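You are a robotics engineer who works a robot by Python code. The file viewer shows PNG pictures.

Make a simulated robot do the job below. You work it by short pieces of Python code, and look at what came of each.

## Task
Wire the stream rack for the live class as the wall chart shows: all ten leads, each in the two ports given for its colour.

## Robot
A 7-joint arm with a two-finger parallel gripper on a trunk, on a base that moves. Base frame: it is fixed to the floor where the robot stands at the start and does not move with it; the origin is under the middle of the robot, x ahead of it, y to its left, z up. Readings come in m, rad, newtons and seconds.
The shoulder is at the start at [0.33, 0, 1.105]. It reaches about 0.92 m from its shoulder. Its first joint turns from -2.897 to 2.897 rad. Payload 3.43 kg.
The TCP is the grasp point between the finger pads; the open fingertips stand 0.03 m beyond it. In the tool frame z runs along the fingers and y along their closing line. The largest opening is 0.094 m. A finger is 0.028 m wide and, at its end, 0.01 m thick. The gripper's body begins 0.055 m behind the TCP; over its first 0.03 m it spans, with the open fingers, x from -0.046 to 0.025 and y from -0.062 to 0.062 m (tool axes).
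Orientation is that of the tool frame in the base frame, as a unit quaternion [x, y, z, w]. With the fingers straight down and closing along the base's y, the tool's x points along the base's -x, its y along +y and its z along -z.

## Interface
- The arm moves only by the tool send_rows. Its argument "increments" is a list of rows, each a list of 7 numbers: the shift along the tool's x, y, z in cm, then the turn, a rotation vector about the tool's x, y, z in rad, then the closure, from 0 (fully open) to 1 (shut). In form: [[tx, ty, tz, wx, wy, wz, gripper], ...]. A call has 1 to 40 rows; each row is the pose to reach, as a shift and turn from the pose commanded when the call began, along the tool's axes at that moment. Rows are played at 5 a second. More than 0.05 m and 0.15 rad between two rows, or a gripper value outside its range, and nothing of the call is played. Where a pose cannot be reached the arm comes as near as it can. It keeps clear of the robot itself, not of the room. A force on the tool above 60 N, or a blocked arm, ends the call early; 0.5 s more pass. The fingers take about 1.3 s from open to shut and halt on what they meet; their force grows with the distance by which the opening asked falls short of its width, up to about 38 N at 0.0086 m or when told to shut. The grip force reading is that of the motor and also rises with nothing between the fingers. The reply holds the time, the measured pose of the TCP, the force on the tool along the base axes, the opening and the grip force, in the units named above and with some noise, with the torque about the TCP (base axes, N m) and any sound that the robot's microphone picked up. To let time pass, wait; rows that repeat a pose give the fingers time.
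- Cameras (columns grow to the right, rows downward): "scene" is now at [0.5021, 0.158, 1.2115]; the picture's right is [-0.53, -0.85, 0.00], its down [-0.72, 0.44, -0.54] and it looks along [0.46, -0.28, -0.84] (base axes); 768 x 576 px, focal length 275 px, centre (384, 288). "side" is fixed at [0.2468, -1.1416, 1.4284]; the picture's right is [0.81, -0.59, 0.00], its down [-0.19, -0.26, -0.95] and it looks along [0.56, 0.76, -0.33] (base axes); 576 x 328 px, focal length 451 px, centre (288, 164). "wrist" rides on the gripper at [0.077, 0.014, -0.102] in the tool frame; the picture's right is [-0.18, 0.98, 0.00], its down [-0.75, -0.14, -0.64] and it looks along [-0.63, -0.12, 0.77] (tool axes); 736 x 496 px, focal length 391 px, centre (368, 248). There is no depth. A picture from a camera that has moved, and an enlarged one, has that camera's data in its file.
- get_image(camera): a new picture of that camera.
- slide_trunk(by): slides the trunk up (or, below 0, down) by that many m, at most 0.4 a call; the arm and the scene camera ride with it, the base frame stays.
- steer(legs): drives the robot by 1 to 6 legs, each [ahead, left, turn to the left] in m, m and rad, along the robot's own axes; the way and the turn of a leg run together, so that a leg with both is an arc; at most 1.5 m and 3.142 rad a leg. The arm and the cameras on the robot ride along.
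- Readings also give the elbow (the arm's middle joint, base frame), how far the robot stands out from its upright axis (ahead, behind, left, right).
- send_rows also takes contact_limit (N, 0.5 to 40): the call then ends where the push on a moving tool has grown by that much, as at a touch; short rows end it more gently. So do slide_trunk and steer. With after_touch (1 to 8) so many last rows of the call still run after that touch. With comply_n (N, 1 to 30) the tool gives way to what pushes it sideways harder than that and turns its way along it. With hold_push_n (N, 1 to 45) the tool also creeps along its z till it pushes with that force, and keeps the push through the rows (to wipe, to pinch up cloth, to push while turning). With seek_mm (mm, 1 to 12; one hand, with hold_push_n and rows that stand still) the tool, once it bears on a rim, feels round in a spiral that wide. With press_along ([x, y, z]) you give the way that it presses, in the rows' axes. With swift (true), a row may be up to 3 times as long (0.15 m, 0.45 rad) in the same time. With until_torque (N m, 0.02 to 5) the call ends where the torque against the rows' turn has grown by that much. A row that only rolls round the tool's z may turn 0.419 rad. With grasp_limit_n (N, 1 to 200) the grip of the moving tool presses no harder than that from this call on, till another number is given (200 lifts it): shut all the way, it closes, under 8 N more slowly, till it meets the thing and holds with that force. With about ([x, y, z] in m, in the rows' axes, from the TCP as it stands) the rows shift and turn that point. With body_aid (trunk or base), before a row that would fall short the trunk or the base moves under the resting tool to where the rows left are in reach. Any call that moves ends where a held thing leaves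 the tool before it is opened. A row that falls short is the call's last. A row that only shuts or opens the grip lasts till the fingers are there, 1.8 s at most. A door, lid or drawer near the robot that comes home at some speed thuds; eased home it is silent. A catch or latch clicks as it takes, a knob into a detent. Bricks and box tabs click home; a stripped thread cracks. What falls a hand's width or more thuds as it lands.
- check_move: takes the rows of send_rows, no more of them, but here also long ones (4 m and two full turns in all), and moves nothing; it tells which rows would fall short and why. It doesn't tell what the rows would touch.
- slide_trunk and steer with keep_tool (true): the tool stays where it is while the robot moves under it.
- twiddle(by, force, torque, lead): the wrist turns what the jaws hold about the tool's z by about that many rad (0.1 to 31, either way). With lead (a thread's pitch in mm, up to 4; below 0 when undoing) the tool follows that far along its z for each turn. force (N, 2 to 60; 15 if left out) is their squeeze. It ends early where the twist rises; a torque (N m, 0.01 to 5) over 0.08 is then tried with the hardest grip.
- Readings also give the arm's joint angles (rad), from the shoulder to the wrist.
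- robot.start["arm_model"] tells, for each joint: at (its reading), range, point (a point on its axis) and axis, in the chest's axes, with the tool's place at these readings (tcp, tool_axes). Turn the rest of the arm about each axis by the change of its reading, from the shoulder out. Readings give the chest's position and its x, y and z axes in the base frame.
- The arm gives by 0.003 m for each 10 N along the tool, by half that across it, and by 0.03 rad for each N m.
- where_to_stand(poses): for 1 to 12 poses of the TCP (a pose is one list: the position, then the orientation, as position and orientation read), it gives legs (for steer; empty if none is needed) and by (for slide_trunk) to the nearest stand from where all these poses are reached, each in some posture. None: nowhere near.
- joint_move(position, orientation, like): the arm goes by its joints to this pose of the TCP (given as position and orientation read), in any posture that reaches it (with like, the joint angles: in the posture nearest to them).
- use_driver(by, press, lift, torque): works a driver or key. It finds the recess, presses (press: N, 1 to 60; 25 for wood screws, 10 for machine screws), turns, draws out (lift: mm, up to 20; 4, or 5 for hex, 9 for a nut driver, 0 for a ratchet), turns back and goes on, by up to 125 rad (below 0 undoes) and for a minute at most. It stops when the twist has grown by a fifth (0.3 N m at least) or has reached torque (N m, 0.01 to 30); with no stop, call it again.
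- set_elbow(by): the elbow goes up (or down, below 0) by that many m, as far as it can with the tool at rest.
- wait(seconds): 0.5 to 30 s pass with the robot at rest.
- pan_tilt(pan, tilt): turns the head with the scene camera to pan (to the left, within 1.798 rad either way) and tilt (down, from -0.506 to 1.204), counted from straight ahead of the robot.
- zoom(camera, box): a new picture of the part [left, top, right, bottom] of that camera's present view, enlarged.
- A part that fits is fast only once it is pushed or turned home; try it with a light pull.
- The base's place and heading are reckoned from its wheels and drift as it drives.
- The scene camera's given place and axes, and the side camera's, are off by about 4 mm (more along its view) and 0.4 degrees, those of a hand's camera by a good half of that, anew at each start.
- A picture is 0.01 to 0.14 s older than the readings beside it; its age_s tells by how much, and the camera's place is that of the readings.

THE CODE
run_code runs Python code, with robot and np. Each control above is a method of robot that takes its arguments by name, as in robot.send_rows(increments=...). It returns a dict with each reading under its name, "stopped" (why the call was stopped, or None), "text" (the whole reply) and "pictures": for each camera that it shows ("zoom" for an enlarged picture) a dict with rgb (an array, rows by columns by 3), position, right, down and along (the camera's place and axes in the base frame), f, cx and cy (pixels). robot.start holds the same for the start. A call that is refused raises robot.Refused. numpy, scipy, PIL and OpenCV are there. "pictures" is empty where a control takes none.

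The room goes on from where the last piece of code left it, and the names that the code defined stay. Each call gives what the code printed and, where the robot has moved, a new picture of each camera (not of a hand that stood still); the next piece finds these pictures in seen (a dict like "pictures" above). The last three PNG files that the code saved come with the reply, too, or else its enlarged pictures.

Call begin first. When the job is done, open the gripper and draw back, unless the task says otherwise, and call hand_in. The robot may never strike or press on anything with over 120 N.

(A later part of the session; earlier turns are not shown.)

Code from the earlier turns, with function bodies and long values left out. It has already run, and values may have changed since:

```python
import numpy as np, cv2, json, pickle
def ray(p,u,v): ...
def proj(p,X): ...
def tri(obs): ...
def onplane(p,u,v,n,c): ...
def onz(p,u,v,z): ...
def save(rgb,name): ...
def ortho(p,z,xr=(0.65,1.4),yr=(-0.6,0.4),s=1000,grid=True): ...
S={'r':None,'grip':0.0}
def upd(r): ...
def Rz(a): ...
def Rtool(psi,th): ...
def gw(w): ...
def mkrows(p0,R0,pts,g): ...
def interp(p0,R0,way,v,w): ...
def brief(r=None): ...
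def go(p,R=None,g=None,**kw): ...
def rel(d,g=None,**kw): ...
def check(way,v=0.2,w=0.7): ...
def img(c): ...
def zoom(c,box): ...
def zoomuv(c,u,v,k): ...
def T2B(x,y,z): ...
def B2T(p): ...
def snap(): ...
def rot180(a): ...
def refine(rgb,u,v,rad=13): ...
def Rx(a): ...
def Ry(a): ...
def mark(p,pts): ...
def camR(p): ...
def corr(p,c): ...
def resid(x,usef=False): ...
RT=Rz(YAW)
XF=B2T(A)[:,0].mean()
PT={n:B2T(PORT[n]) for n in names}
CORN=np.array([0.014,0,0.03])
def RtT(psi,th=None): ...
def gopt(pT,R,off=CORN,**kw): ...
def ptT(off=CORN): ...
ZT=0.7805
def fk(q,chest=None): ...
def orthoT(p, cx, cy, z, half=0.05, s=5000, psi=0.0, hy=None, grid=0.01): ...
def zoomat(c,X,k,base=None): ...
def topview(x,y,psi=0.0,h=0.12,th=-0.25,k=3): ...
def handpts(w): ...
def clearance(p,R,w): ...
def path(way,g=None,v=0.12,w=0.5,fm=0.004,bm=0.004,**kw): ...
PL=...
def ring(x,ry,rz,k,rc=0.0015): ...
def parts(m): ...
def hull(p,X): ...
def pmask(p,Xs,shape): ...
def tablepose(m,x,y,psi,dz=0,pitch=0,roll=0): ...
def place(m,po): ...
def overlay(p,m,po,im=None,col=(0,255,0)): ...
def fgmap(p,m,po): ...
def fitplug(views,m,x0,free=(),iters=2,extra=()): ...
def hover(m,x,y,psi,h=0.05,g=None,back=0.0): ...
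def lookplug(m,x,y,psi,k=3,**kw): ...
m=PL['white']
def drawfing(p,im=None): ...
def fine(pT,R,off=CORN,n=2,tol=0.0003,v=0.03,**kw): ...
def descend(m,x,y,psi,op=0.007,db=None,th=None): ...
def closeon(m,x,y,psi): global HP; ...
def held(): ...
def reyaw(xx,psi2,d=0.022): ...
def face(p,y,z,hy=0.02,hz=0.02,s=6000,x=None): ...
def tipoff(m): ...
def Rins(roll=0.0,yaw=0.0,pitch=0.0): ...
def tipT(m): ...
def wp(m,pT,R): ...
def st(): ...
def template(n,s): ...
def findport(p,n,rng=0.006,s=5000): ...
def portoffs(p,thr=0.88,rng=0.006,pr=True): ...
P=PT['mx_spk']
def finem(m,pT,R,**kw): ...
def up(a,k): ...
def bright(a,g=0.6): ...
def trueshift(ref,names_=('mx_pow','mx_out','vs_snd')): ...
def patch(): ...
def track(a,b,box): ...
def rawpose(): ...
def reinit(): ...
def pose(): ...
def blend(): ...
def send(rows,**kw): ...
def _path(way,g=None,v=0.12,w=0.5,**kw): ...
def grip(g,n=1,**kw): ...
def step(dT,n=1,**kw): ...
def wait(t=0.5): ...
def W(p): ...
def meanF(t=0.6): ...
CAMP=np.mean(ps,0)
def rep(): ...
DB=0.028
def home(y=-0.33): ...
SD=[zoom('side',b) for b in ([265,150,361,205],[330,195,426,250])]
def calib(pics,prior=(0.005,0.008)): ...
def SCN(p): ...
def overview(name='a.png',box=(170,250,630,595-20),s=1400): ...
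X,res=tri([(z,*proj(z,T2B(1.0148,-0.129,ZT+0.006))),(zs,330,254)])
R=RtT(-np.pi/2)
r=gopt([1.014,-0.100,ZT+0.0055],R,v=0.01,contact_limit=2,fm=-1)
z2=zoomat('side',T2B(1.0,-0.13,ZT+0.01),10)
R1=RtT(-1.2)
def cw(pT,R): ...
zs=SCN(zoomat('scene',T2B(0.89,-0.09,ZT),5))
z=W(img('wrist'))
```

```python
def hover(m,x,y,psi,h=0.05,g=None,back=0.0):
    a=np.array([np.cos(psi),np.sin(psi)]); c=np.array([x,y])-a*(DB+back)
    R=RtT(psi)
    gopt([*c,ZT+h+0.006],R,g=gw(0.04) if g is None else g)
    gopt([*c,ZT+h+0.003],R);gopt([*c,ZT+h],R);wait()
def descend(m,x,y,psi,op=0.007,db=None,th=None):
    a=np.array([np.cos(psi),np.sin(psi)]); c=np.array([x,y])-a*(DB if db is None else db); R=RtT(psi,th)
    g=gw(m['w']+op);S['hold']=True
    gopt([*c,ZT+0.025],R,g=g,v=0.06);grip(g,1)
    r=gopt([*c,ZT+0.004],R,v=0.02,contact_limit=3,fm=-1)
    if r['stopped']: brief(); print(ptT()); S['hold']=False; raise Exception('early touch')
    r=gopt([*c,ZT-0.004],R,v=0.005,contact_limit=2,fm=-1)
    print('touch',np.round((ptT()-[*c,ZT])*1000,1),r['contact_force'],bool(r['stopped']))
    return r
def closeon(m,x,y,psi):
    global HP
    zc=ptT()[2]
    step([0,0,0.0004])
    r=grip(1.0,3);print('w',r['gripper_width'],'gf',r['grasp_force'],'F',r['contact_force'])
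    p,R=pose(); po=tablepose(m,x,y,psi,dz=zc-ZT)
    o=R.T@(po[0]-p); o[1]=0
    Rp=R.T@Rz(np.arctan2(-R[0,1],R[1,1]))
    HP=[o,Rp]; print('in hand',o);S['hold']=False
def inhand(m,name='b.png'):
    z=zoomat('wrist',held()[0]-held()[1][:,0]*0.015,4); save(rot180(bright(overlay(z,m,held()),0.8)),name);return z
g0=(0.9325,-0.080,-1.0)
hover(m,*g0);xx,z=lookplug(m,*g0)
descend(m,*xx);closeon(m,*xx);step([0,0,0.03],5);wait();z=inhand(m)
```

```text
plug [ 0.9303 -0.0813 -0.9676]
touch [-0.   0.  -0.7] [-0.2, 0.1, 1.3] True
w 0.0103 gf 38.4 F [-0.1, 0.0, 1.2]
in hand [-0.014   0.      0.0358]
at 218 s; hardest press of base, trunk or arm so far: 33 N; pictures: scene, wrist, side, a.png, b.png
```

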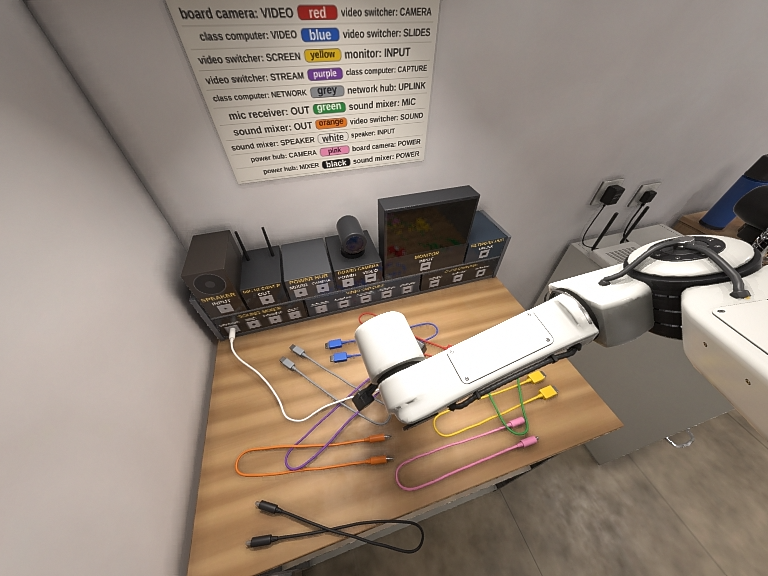

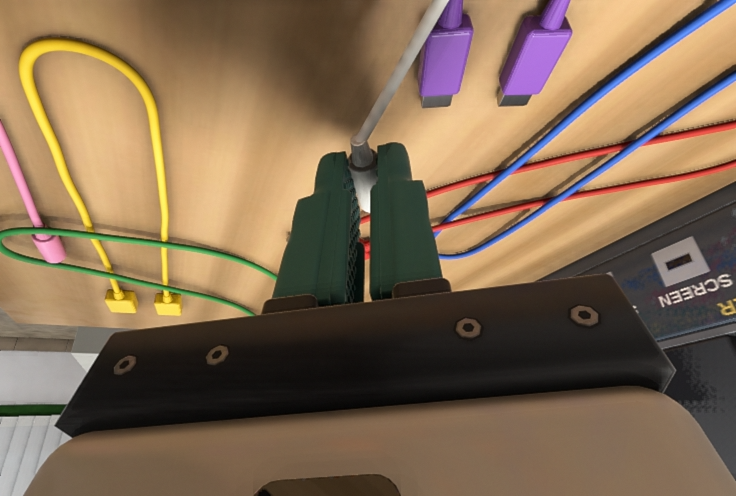

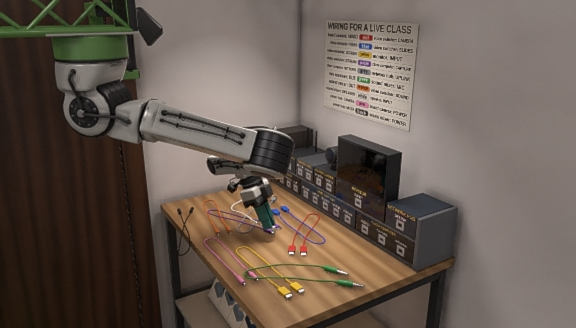

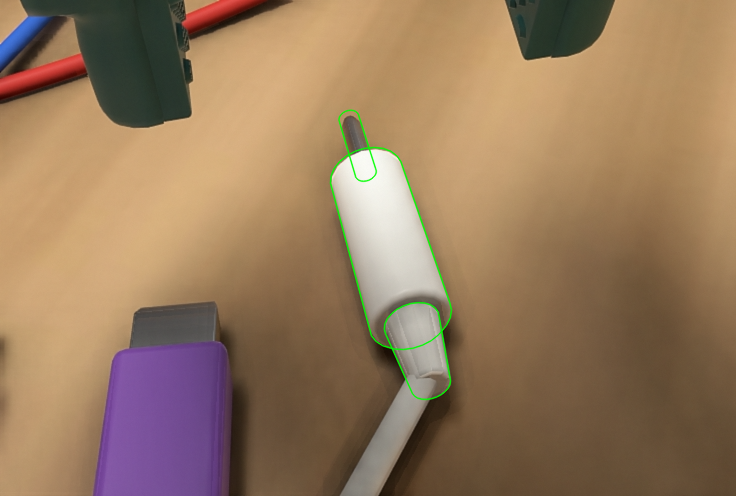

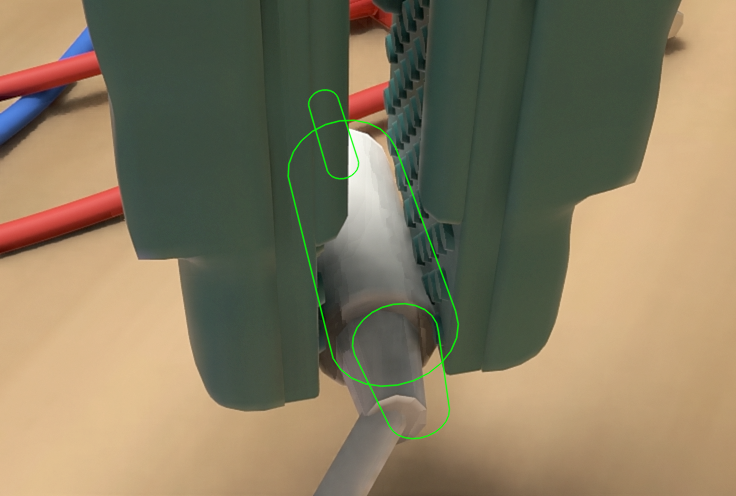

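```python
lib=r'''
def aim(n,Ri,views=((-0.035,0.0,0.03),(-0.025,-0.012,0.018)),maxd=0.16):
    global P
    P=PT[n].copy();P[0]=XF;L=[]
    for d in views:
        gopt(P+d,Ri,tipoff(m),v=0.08);wait()
        o=portoffs(W(img('wrist')),0.86,pr=False)
        o={k:f for k,f in o.items() if abs(PT[k][1]-P[1])<maxd}
        print({k:(round(float(f[0])*1000,1),round(float(f[1])*1000,1)) for k,f in o.items()})
        if o: 
            wt=np.array([1/(0.05+np.linalg.norm(PT[k]-P)) for k in o]);L.append(wt@np.array([f[:2] for f in o.values()])/wt.sum())
    S['hold']=True
    off=L[-1] if L else np.zeros(2)
    P[1:]+=off;print('port offset',np.round(off*1000,1))
def sideview(name='c.png',dx=-0.008):
    z=zoomat('side',T2B(P[0]+dx,P[1]+0.005,P[2]),16);save(bright(up(z['rgb'],1.4)),name);return z
def lineup(Ri,d=0.004,corr_=(0,0)):
    c=np.array([0,*corr_])
    gopt(P+c+[-0.012-d,0,0],Ri,tipoff(m),v=0.05);gopt(P+c+[-d,0,0],Ri,tipoff(m),v=0.02,bm=0.001,fm=0.001)
    S['F0']=meanF(1.0);print('F0',S['F0'])
def heard(): return [l for l in S['r']['text'].split('\n') if l.startswith('heard')]
def insert(m,fmax=20,fblock=7,extra=0.008,gain=0.00025,ds=0.0015):
    log=[];F=np.zeros(3);res='end'
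    while True:
        t=tipT(m)-P
        if t[0]>m['tl']+extra: res='too deep';break
        lat=np.clip(np.where(abs(F[1:])>0.6,F[1:],0)*gain,-0.0006,0.0006)
        if F[0]<-5 and t[0]>0.006: lat*=0.3
        r=step([ds,*lat],2,contact_limit=10);h=heard();F=meanF(0.5)-S['F0'];h+=heard();t=tipT(m)-P
        log.append('%s %s %s'%(np.round(t*1000,1),np.round(F,1),' '.join(h)))
        if any('snap' in x or 'click' in x for x in h): res='snap';break
        if F[0]<-fblock and t[0]<0.0045: res='blocked';break
        if F[0]<-fmax: res='force';break
    print('\n'.join(log));print(res);return res
def release(m,pull=1.5,op=0.009):
    for i in range(8):
        step([-0.001,0,0]);F=meanF(0.5)-S['F0']
        if F[0]>pull: break
    print('pull',np.round(F,1),'at',np.round((tipT(m)-P)*1000,1),heard())
    if F[0]<=pull: return False
    step([0.0008,0,0]);grip(gw(m['w']+op),2)
    S['hold']=False
    p,R=pose();go(p-R[:,2]*0.03,R,v=0.04,fm=-0.01,bm=-0.01);wait();return True
'''
open('lib9.py','w').write(lib); exec(lib)
Ri=Rins(0.3)
path([wp(m,[0.96,-0.05,0.89],Rins(0,-0.6)),wp(m,[1.05,0.15,0.91],Rins(0.15,0)),wp(m,[1.10,0.27,0.91],Ri)],v=0.1)
aim('spk_in',Ri);lineup(Ri,0.003,(-0.001,0.0007));sideview();st()
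```

```text
{'mx_mic': (0.4, -1.2), 'mx_pow': (0.3, -0.5), 'mx_out': (0.3, -0.7), 'mic_out': (0.8, -0.7)}
{'mx_mic': (-0.4, -0.9), 'mx_pow': (-0.7, -0.1), 'mx_out': (-0.8, -0.3), 'mic_out': (-0.2, -0.2)}
port offset [-0.5 -0.4]
F0 [-0.1961  0.2836 -0.36  ]
elbowT [ 0.8553 -0.0643  1.1623] chest z 1.2287
at 229 s; hardest press of base, trunk or arm so far: 33 N; pictures: scene, wrist, side, c.png
```

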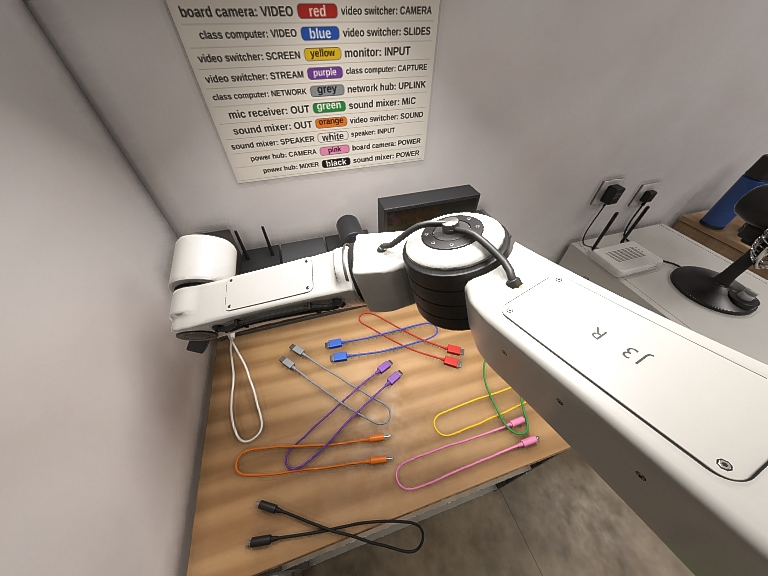

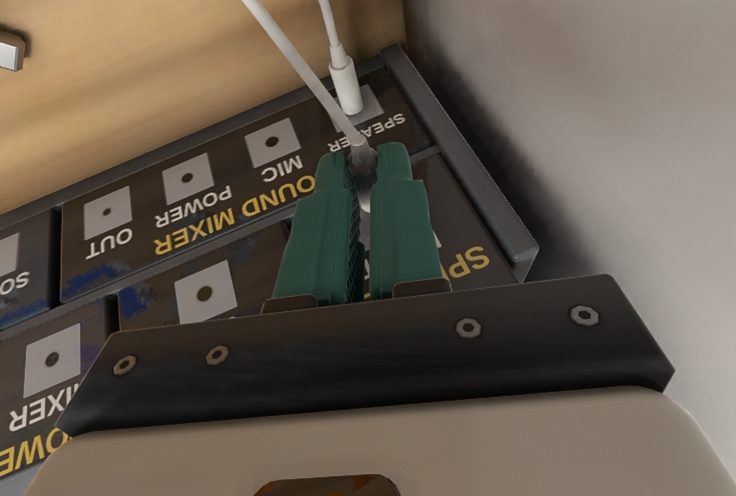

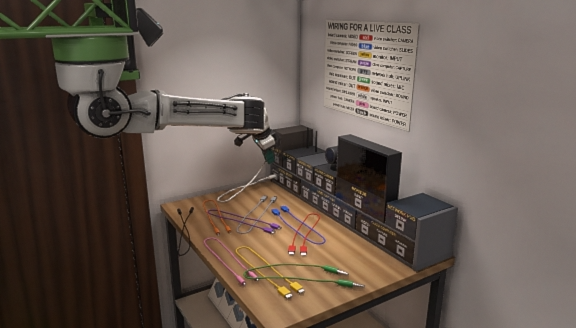

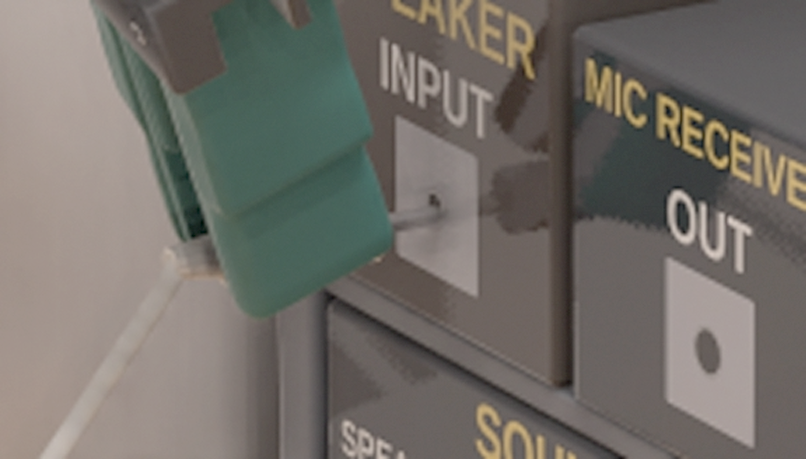

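```python
step([0,0.001,0.0003]);res=insert(m);sideview()
```

```text
[-1.5 -0.   1. ] [ 0.1 -0.1  0.6] 
[-0. -0.  1.] [-0.6 -1.6  1.3] 
[ 1.5 -0.4  1.3] [-2.3 -2.7  0.7] 
[ 3.  -1.   1.5] [-2.5 -1.8  1.2] 
[ 4.5 -1.4  1.8] [-2.8 -0.8  0.4] 
[ 6.  -1.6  1.8] [-3.8 -1.1  1.1] 
[ 7.5 -1.9  2.1] [-4.2  0.6  1.5] 
[ 9.  -1.9  2.4] [-5.2 -0.1  0.6] 
[10.5 -1.9  2.4] [-6.9 -0.5 -1.2] 
[12.  -1.9  2.3] [-9.3 -0.9  1. ] 
[13.5 -2.   2.4] [-10.5  -1.2   1.1] 
[15.  -2.1  2.5] [-8.9 -1.  -0.6] heard: snap
snap
at 244 s; hardest press of base, trunk or arm so far: 33 N; pictures: scene, wrist, side, c.png
```

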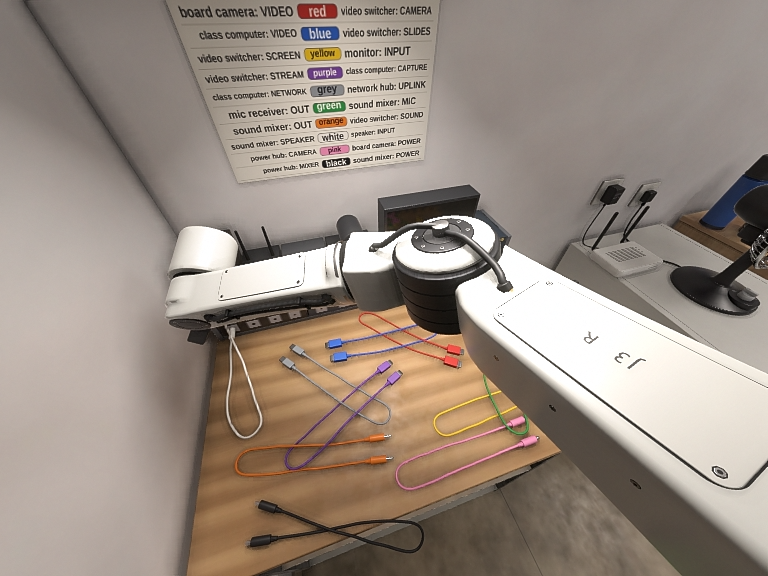

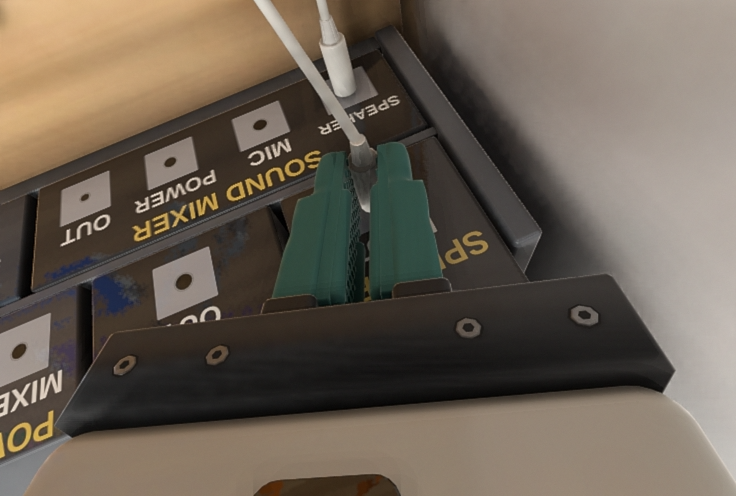

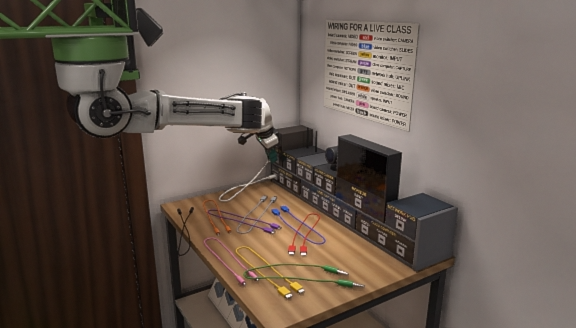

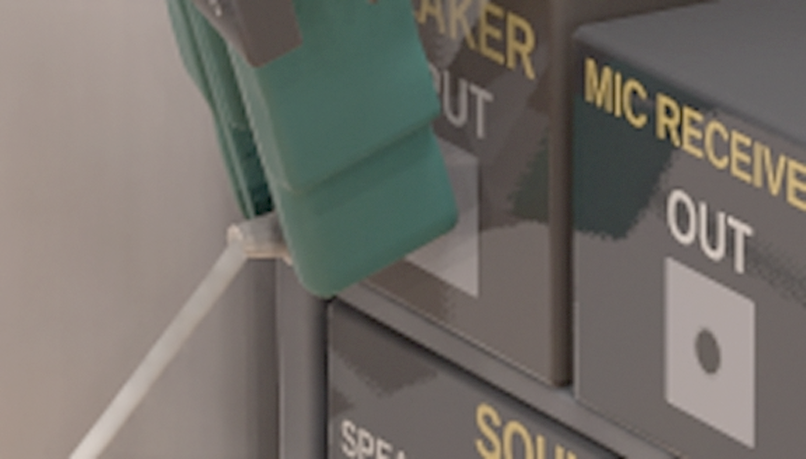

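```python
print(release(m));sideview('c.png')
p,R=pose()
path([(T2B(1.05,0.2,0.97),R),(T2B(1.0,0.1,0.93),RtT(0.5,0.15))],fm=-0.01,bm=0)
z=topview(1.04,0.08,psi=0.9,th=0.0,k=2.6);save(orthoT(z,1.04,0.075,ZT+0.008,0.045,8000),'a.png')
```

```text
pull [ 1.6  4.  -1.5] at [11.  -2.1  2.5] []
True
tcp [1.0359 0.0784 0.8988] elbow [0.8309, -0.2684, 1.2132] q [ 0.35  1.54 -1.9   1.62  1.52 -1.25  0.4 ] None
at 255 s; hardest press of base, trunk or arm so far: 33 N; pictures: scene, wrist, side, c.png, a.png
```

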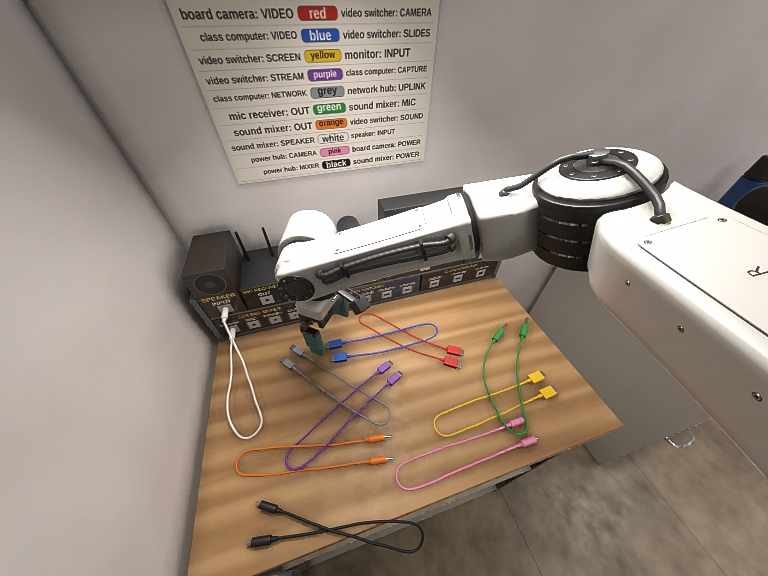

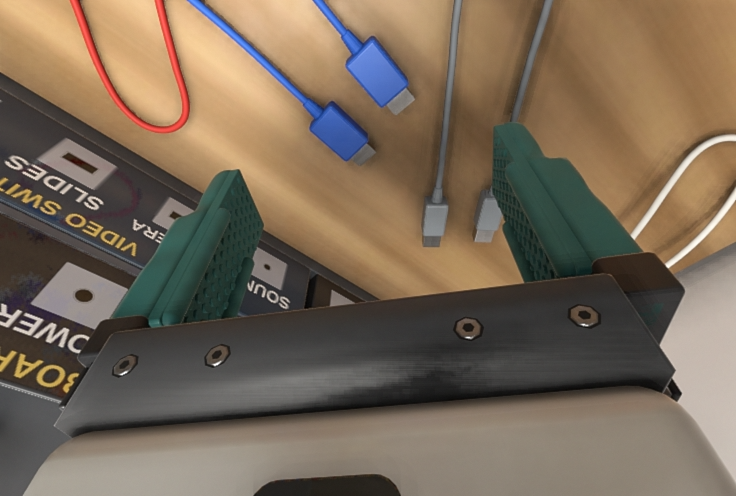

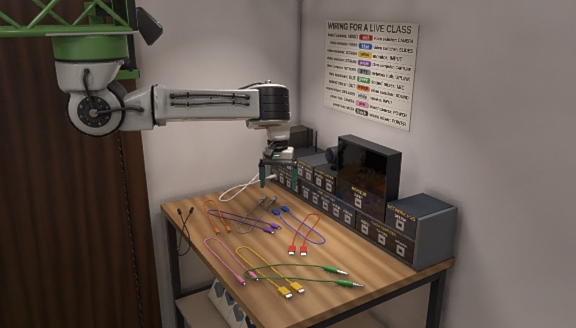

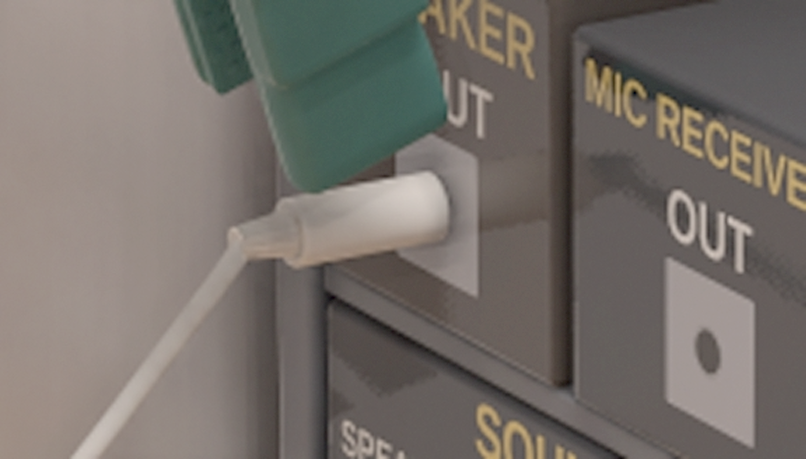

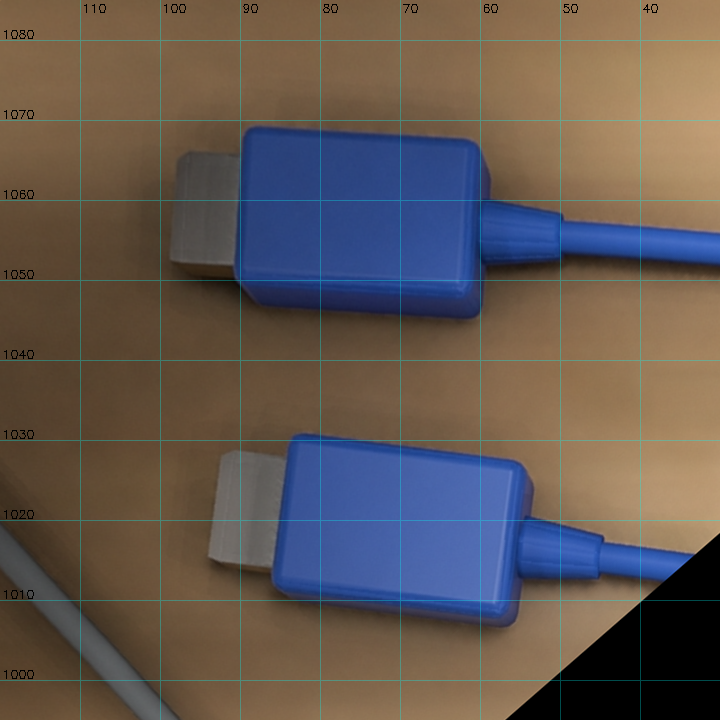

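```python
ztop=z
m=dict(PL['red']);g0=(1.0588,0.0895,1.51)
hover(m,*g0);brief();st()
po=tablepose(m,*g0); z=zoomat('wrist',po[0]-po[1][:,0]*0.015,3)
xx,(mm,po)=fitplug([z,ztop],m,g0,free=('L','w','t'));print(xx)
xx,(mm,po)=fitplug([z],m,g0,free=('L','w','t'));print(xx)
save(rot180(overlay(z,mm,po)),'a.png')
```

```text
p [ 1.0591 -0.0307  0.8642] F [0.5, 0.8, -0.4] M [0.0, 0.04, 0.0] w 0.0405 gf 0.1 q [ 0.53  1.41 -1.86  1.59  1.58 -0.92 -0.47] stop None mean force: [0.34, -0.3, -0.19] | hardest press of base, trunk or arm so far: 33 N | stops so far: 1
elbowT [ 0.8262 -0.2524  1.1614] chest z 1.234
[1.061  0.0907 1.4945 0.0319 0.0197 0.0083]
[1.0608 0.0895 1.4967 0.0307 0.0195 0.0096]
at 259 s; hardest press of base, trunk or arm so far: 33 N; pictures: scene, wrist, side, a.png
```

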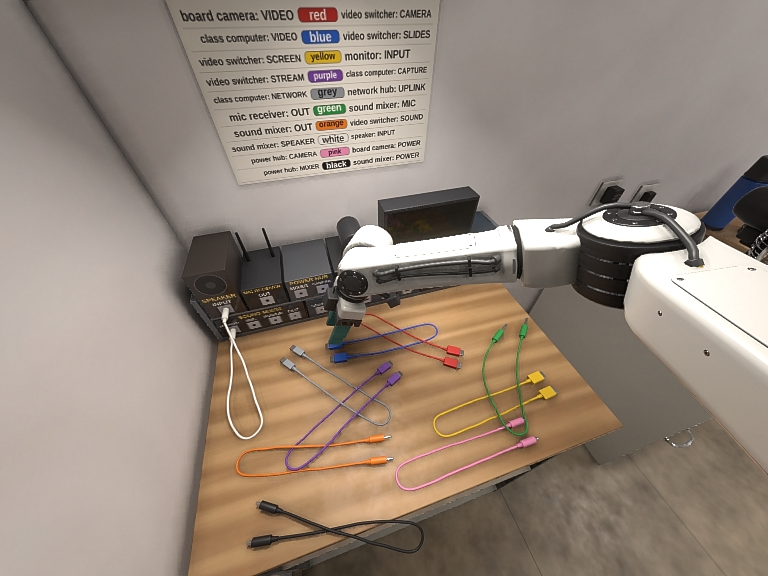

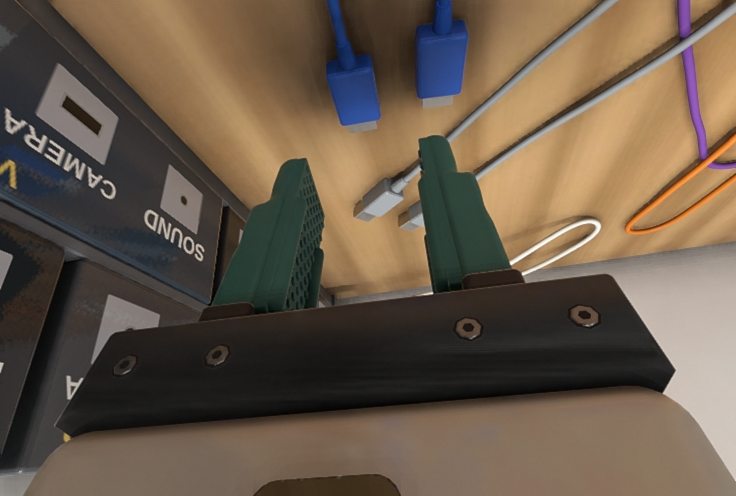

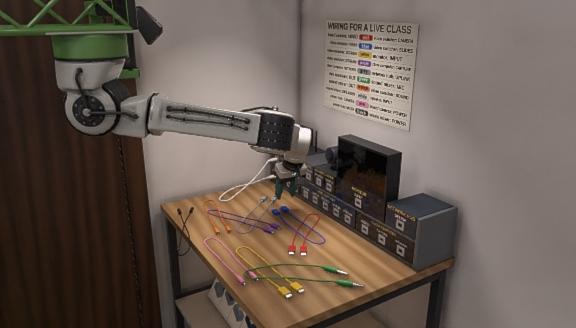

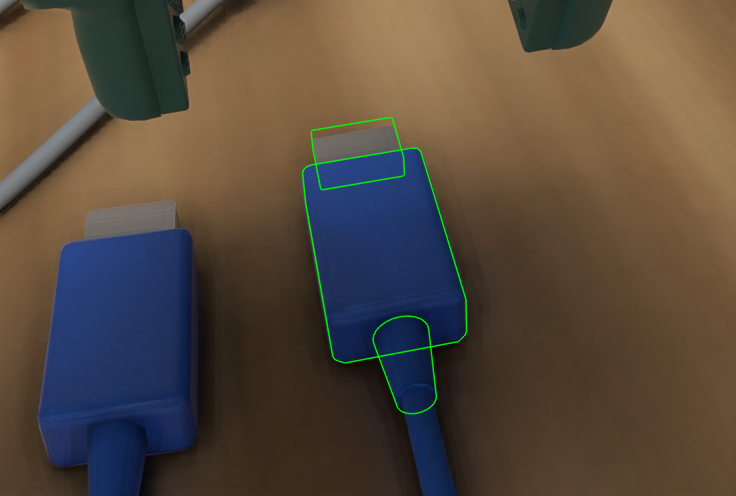

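```python
m=PL['red'];m['tl']=0.009
xx,(mm,po)=fitplug([z],m,xx[:3]);print(xx)
descend(m,*xx);closeon(m,*xx);step([-0.01,0,0.04],6);wait();z=inhand(m)
```

```text
[1.0609 0.0889 1.493 ]
touch [-0.  -0.  -0.8] [-0.9, -0.7, 1.3] True
w 0.0189 gf 38.1 F [0.0, -0.6, 1.0]
in hand [-0.0136  0.      0.0367]
at 267 s; hardest press of base, trunk or arm so far: 33 N; pictures: scene, wrist, side, b.png
```

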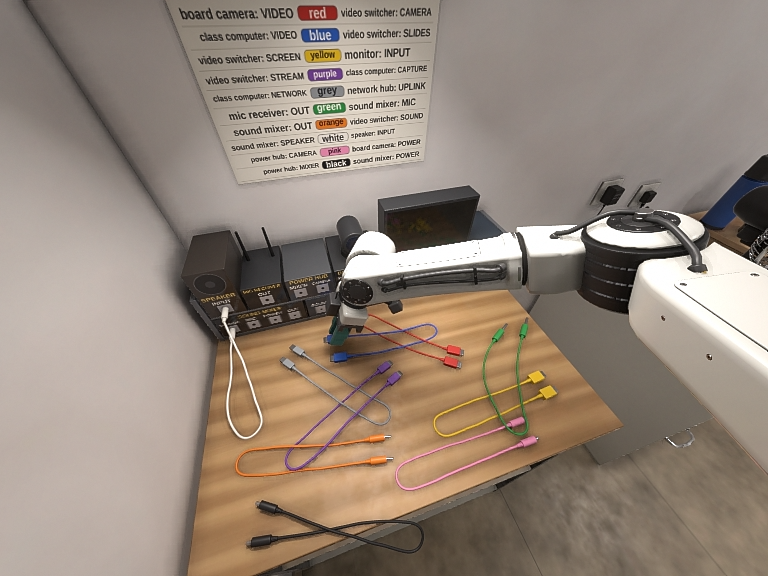

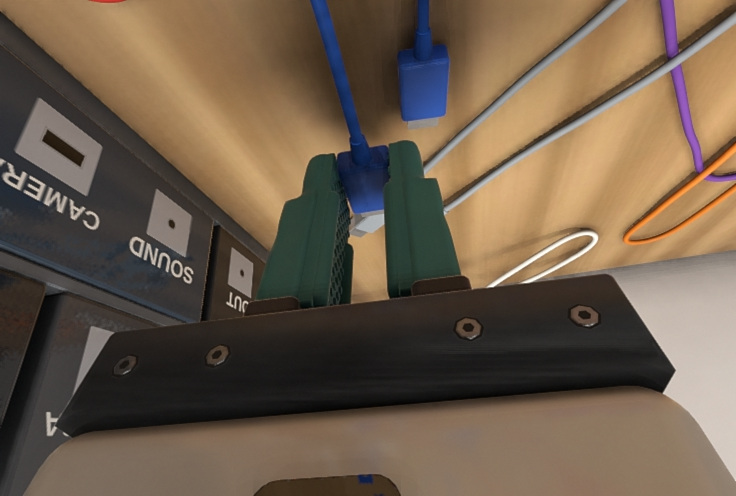

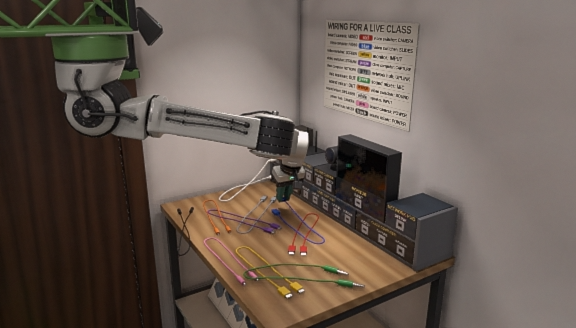

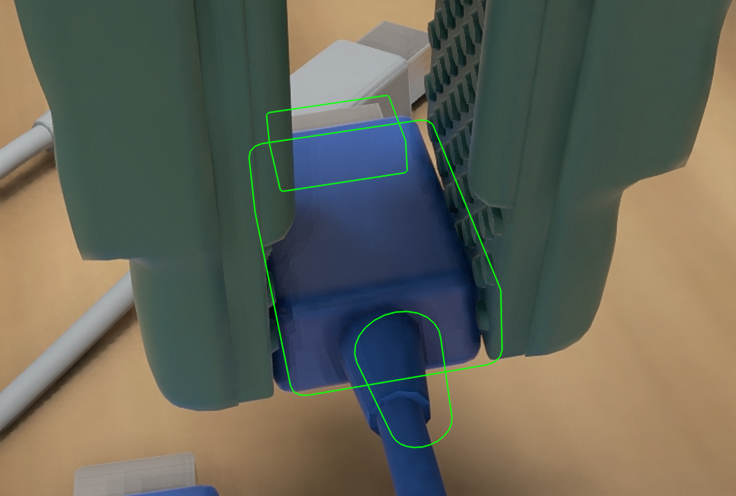

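```python
CAMP[1]-=0.0014
Ri=Rins(0)
path([wp(m,[1.05,0.06,0.89],Rins(0,1.3)),wp(m,[1.09,-0.12,0.91],Rins(0,0.6)),wp(m,[1.10,-0.30,0.86],Rins(0,0.2)),wp(m,[1.11,-0.23,0.85],Ri)],v=0.1)
aim('cc_vid',Ri);lineup(Ri,0.004,(0,0.0003));sideview();st();z=inhand(m)
```

```text
{'vs_scr': (-2.6, 0.7), 'vs_str': (-1.5, 1.5), 'cc_cap': (-1.9, 1.1), 'cc_net': (-2.3, 0.7)}
{'vs_str': (-1.2, 0.7), 'cc_net': (-2.1, -0.1)}
port offset [-1.6  0.4]
F0 [ 0.1456 -0.1677 -0.12  ]
elbowT [ 0.7398 -0.3664  1.1351] chest z 1.2309
at 278 s; hardest press of base, trunk or arm so far: 33 N; pictures: scene, wrist, side, c.png, b.png
```

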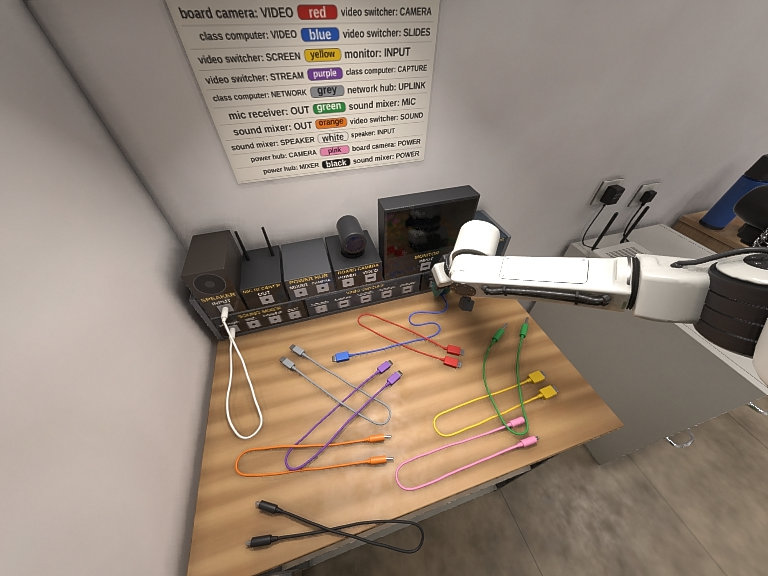

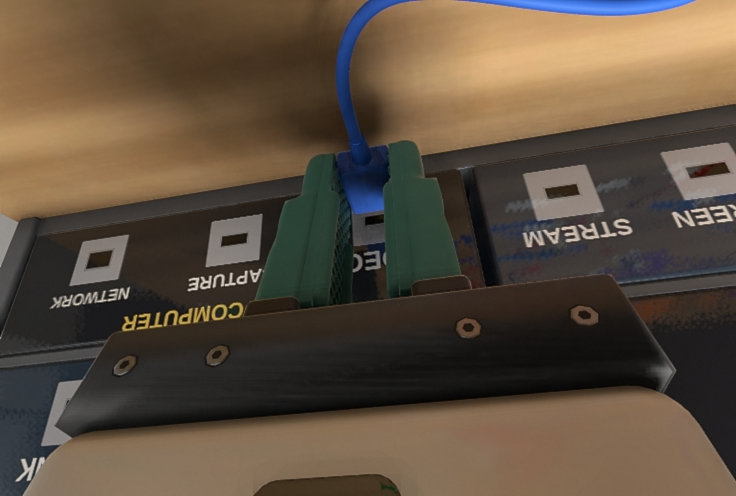

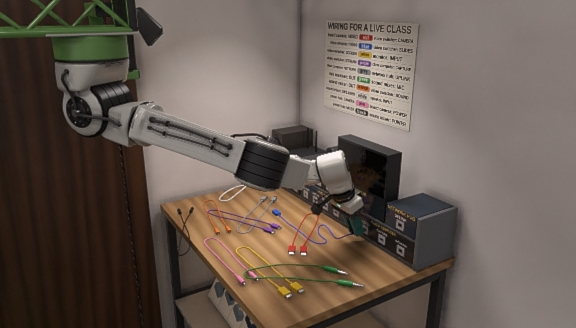

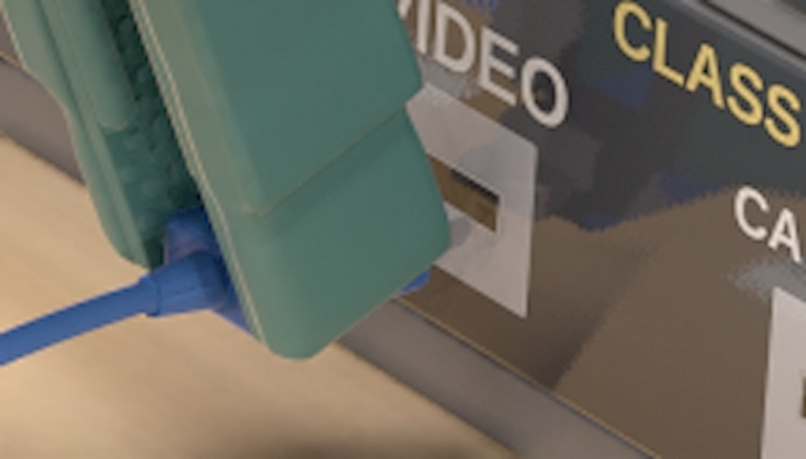

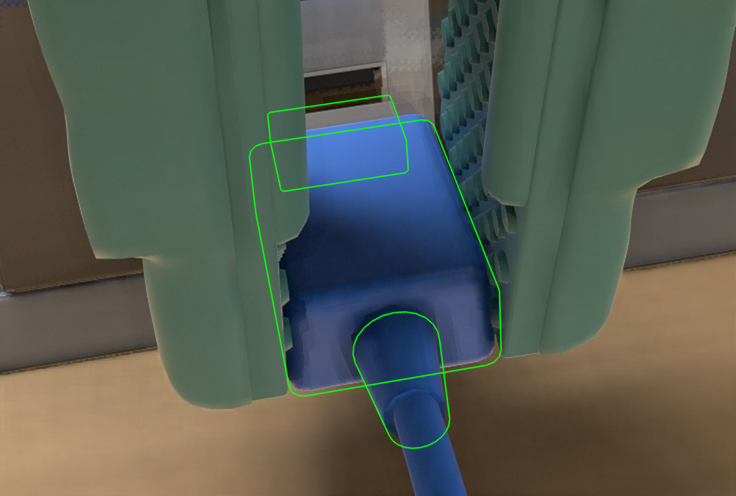

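```python
step([0,0,0.0008]);res=insert(m)
if res=='snap': print(release(m))
sideview()
```

```text
[-2.5  0.   1.1] [ 0.2  0.  -0.1] 
[-1.   0.   1.1] [-0.2  0.   0.3] 
[0.5 0.  1.1] [-0.1  0.2  1.2] 
[2.  0.  1.4] [-0.5  0.2 -0.7] 
[3.5 0.  1.2] [-3.2 -0.  -1.7] 
[5.  0.  0.8] [-6.6 -0.5  1.4] 
[6.5 0.  1.2] [-5.7  0.6 -0.8] 
[8.  0.  1.1] [-9.5 -0.5  1.6] 
[9.5 0.  1.2] [-10.6  -0.2   1.5] 
[11.   0.   1.4] [-9.2  0.4 -0.4] 
[12.5  0.   1.4] [-8.9 -0.1  1.2] heard: snap
snap
pull [ 5.  -2.1 -2. ] at [7.5 0.  1.4] []
True
at 299 s; hardest press of base, trunk or arm so far: 33 N; pictures: scene, wrist, side, c.png
```

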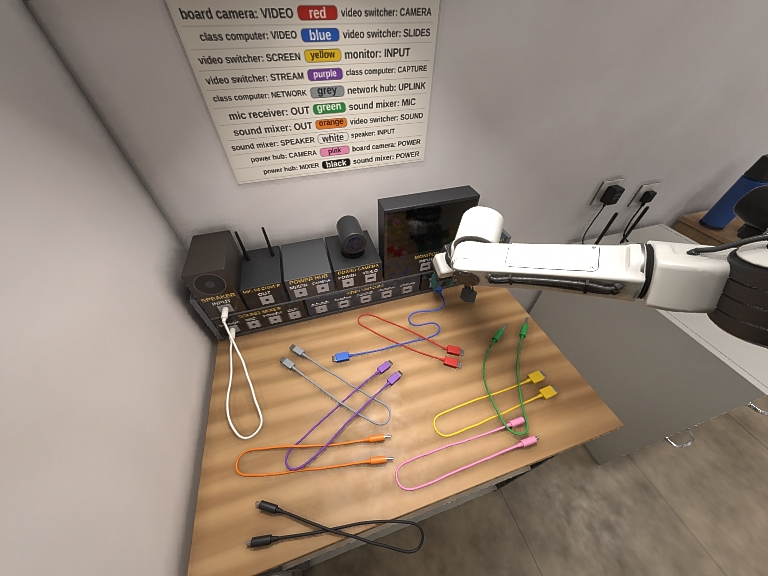

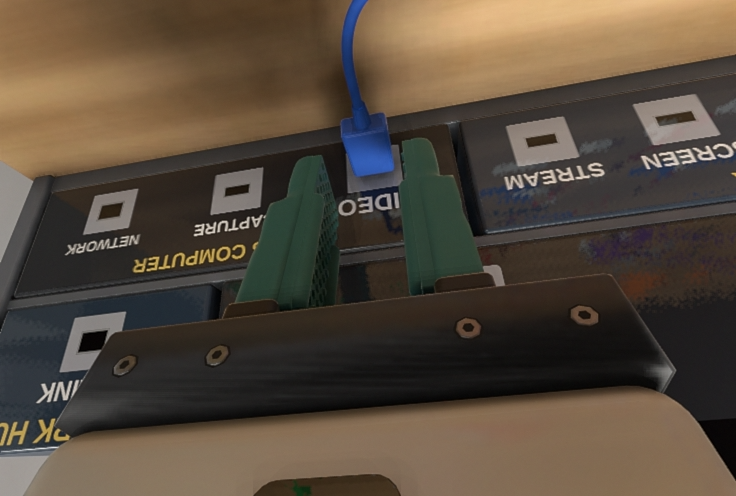

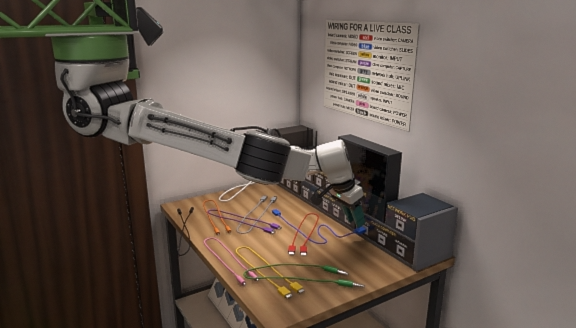

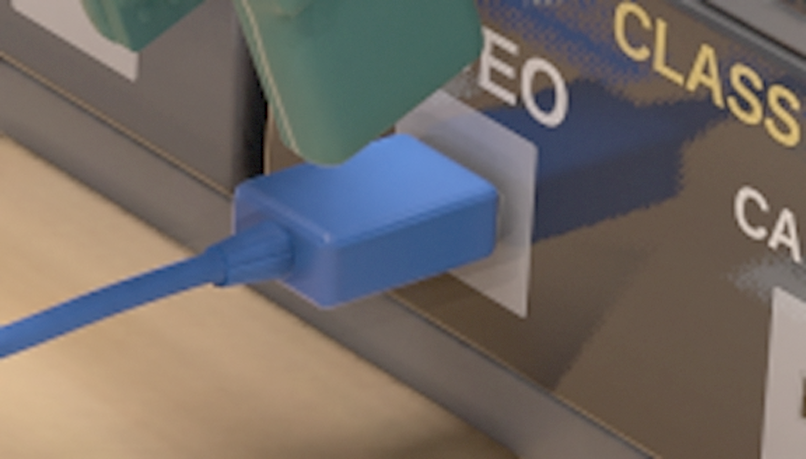

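```python
SD+=[zoom('side',[365,205,425,239]),zoom('side',[375,225,435,259])]
CSD=calib(SD,prior=(0.02,0.03))
def SDE(p): return corr(p,CSD)
z=SDE(zoomat('side',T2B(*P),12));o=portoffs(z,0.8)
po=(T2B(XF,*PT['cc_vid'][1:]),RT)
save(up(bright(overlay(z,m,po)),1.5),'a.png')
w_=W(img('wrist'));o=portoffs(w_)
off=np.mean([o[k][:2] for k in o if k in('vs_str','cc_cap')],0)
z=zoomat('wrist',T2B(P[0]-0.015,P[1],P[2]),4)
save(rot180(bright(overlay(z,m,(T2B(XF,*(PT['cc_vid'][1:]+off)),RT)))),'b.png')
```

```text
13 [-0.0094  0.0052  0.005   0.0005  0.0076 -0.0015] 0.8974674773712724
{}
{'vs_scr': (np.float64(-3.08), np.float64(0.64), 0.97), 'vs_str': (np.float64(-2.04), np.float64(1.54), 0.96), 'cc_cap': (np.float64(-2.25), np.float64(1.14), 0.97), 'cc_net': (np.float64(-2.72), np.float64(0.68), 0.98)}
at 299 s; hardest press of base, trunk or arm so far: 33 N; pictures: a.png, b.png
```

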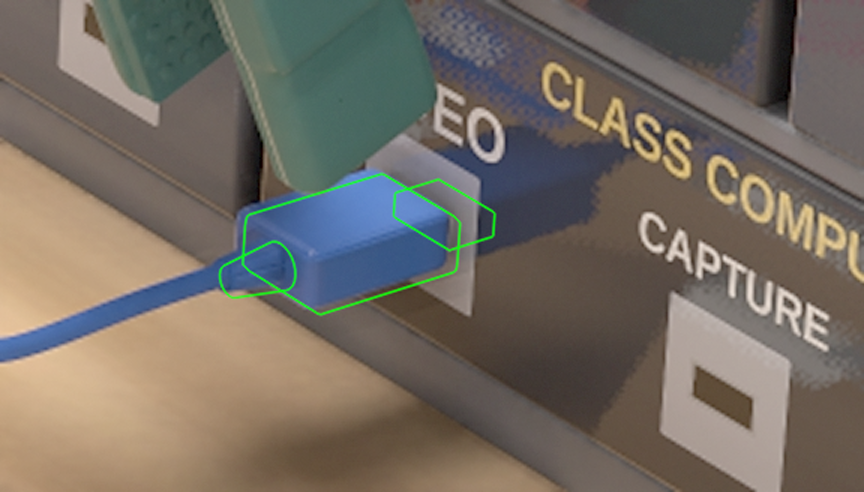

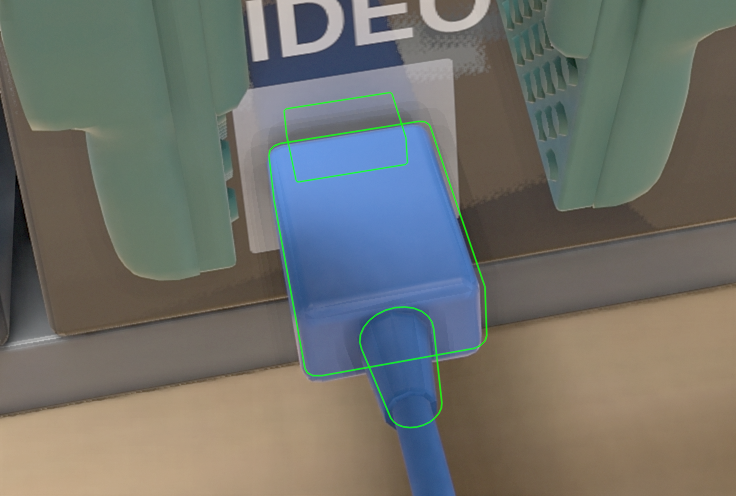

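```python
def release(m,pull=0.8,op=0.009):
    step([0.001,0,0],2,contact_limit=10);F=meanF(0.5)-S['F0'];print('home',np.round((tipT(m)-P)*1000,1),np.round(F,1),heard())
    for i in range(14):
        step([-0.001 if F[0]<-5 else -0.0005,0,0]);F=meanF(0.5)-S['F0']
        if F[0]>pull: break
    print('pull',np.round(F,1),'at',np.round((tipT(m)-P)*1000,1),heard())
    if F[0]<=pull: return False
    step([0.0006,0,0]);grip(gw(m['w']+op),2)
    S['hold']=False
    p,R=pose();go(p-R[:,2]*0.03,R,v=0.04,fm=-0.01,bm=-0.01);wait();return True
def away(z=0.93,x=1.07):
    p,R=pose();t=B2T(p);go(T2B(min(x,t[0]),t[1],max(z,t[2])),R,fm=-0.01,bm=-0.01)
def pick(m,g0,tol=0.006,h=0.05,**kw):
    hover(m,*g0,h=h);xx,z=lookplug(m,*g0)
    if np.hypot(*(xx[:2]-g0[:2]))>tol or abs(xx[2]-g0[2])>0.15: raise Exception('fit far off')
    descend(m,*xx,**kw);closeon(m,*xx);step([0,0,0.03],5);wait();inhand(m);return xx
away()
g0=(1.022,0.0845,1.44)
gopt([1.02,0.03,0.90],RtT(g0[2]),v=0.15,w=0.7)
pick(m,g0)
Ri=Rins(0)
path([wp(m,[1.04,0.06,0.87],Rins(0,1.2)),wp(m,[1.10,-0.02,0.86],Ri)],v=0.1)
aim('vs_sld',Ri);lineup(Ri,0.004,(0,0.001));sideview();st();z=inhand(m)
```

```text
plug [1.0219 0.0792 1.4861]
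touch [-0.  -0.  -0.3] [-0.4, 0.5, 0.8] True
w 0.0187 gf 37.6 F [-0.1, 1.4, 1.2]
in hand [-0.0136  0.      0.0367]
{'vs_snd': (-2.0, 1.3), 'vs_cam': (-1.5, 1.4), 'vs_str': (0.1, 3.1)}
{'vs_snd': (-1.7, 0.6), 'vs_cam': (-1.2, 0.7), 'vs_str': (0.4, 2.4)}
port offset [-0.9  1.1]
F0 [ 0.4543 -0.14   -0.36  ]
elbowT [ 0.8042 -0.268   1.1047] chest z 1.2253
at 323 s; hardest press of base, trunk or arm so far: 33 N; pictures: scene, wrist, side, a.png, c.png, b.png
```

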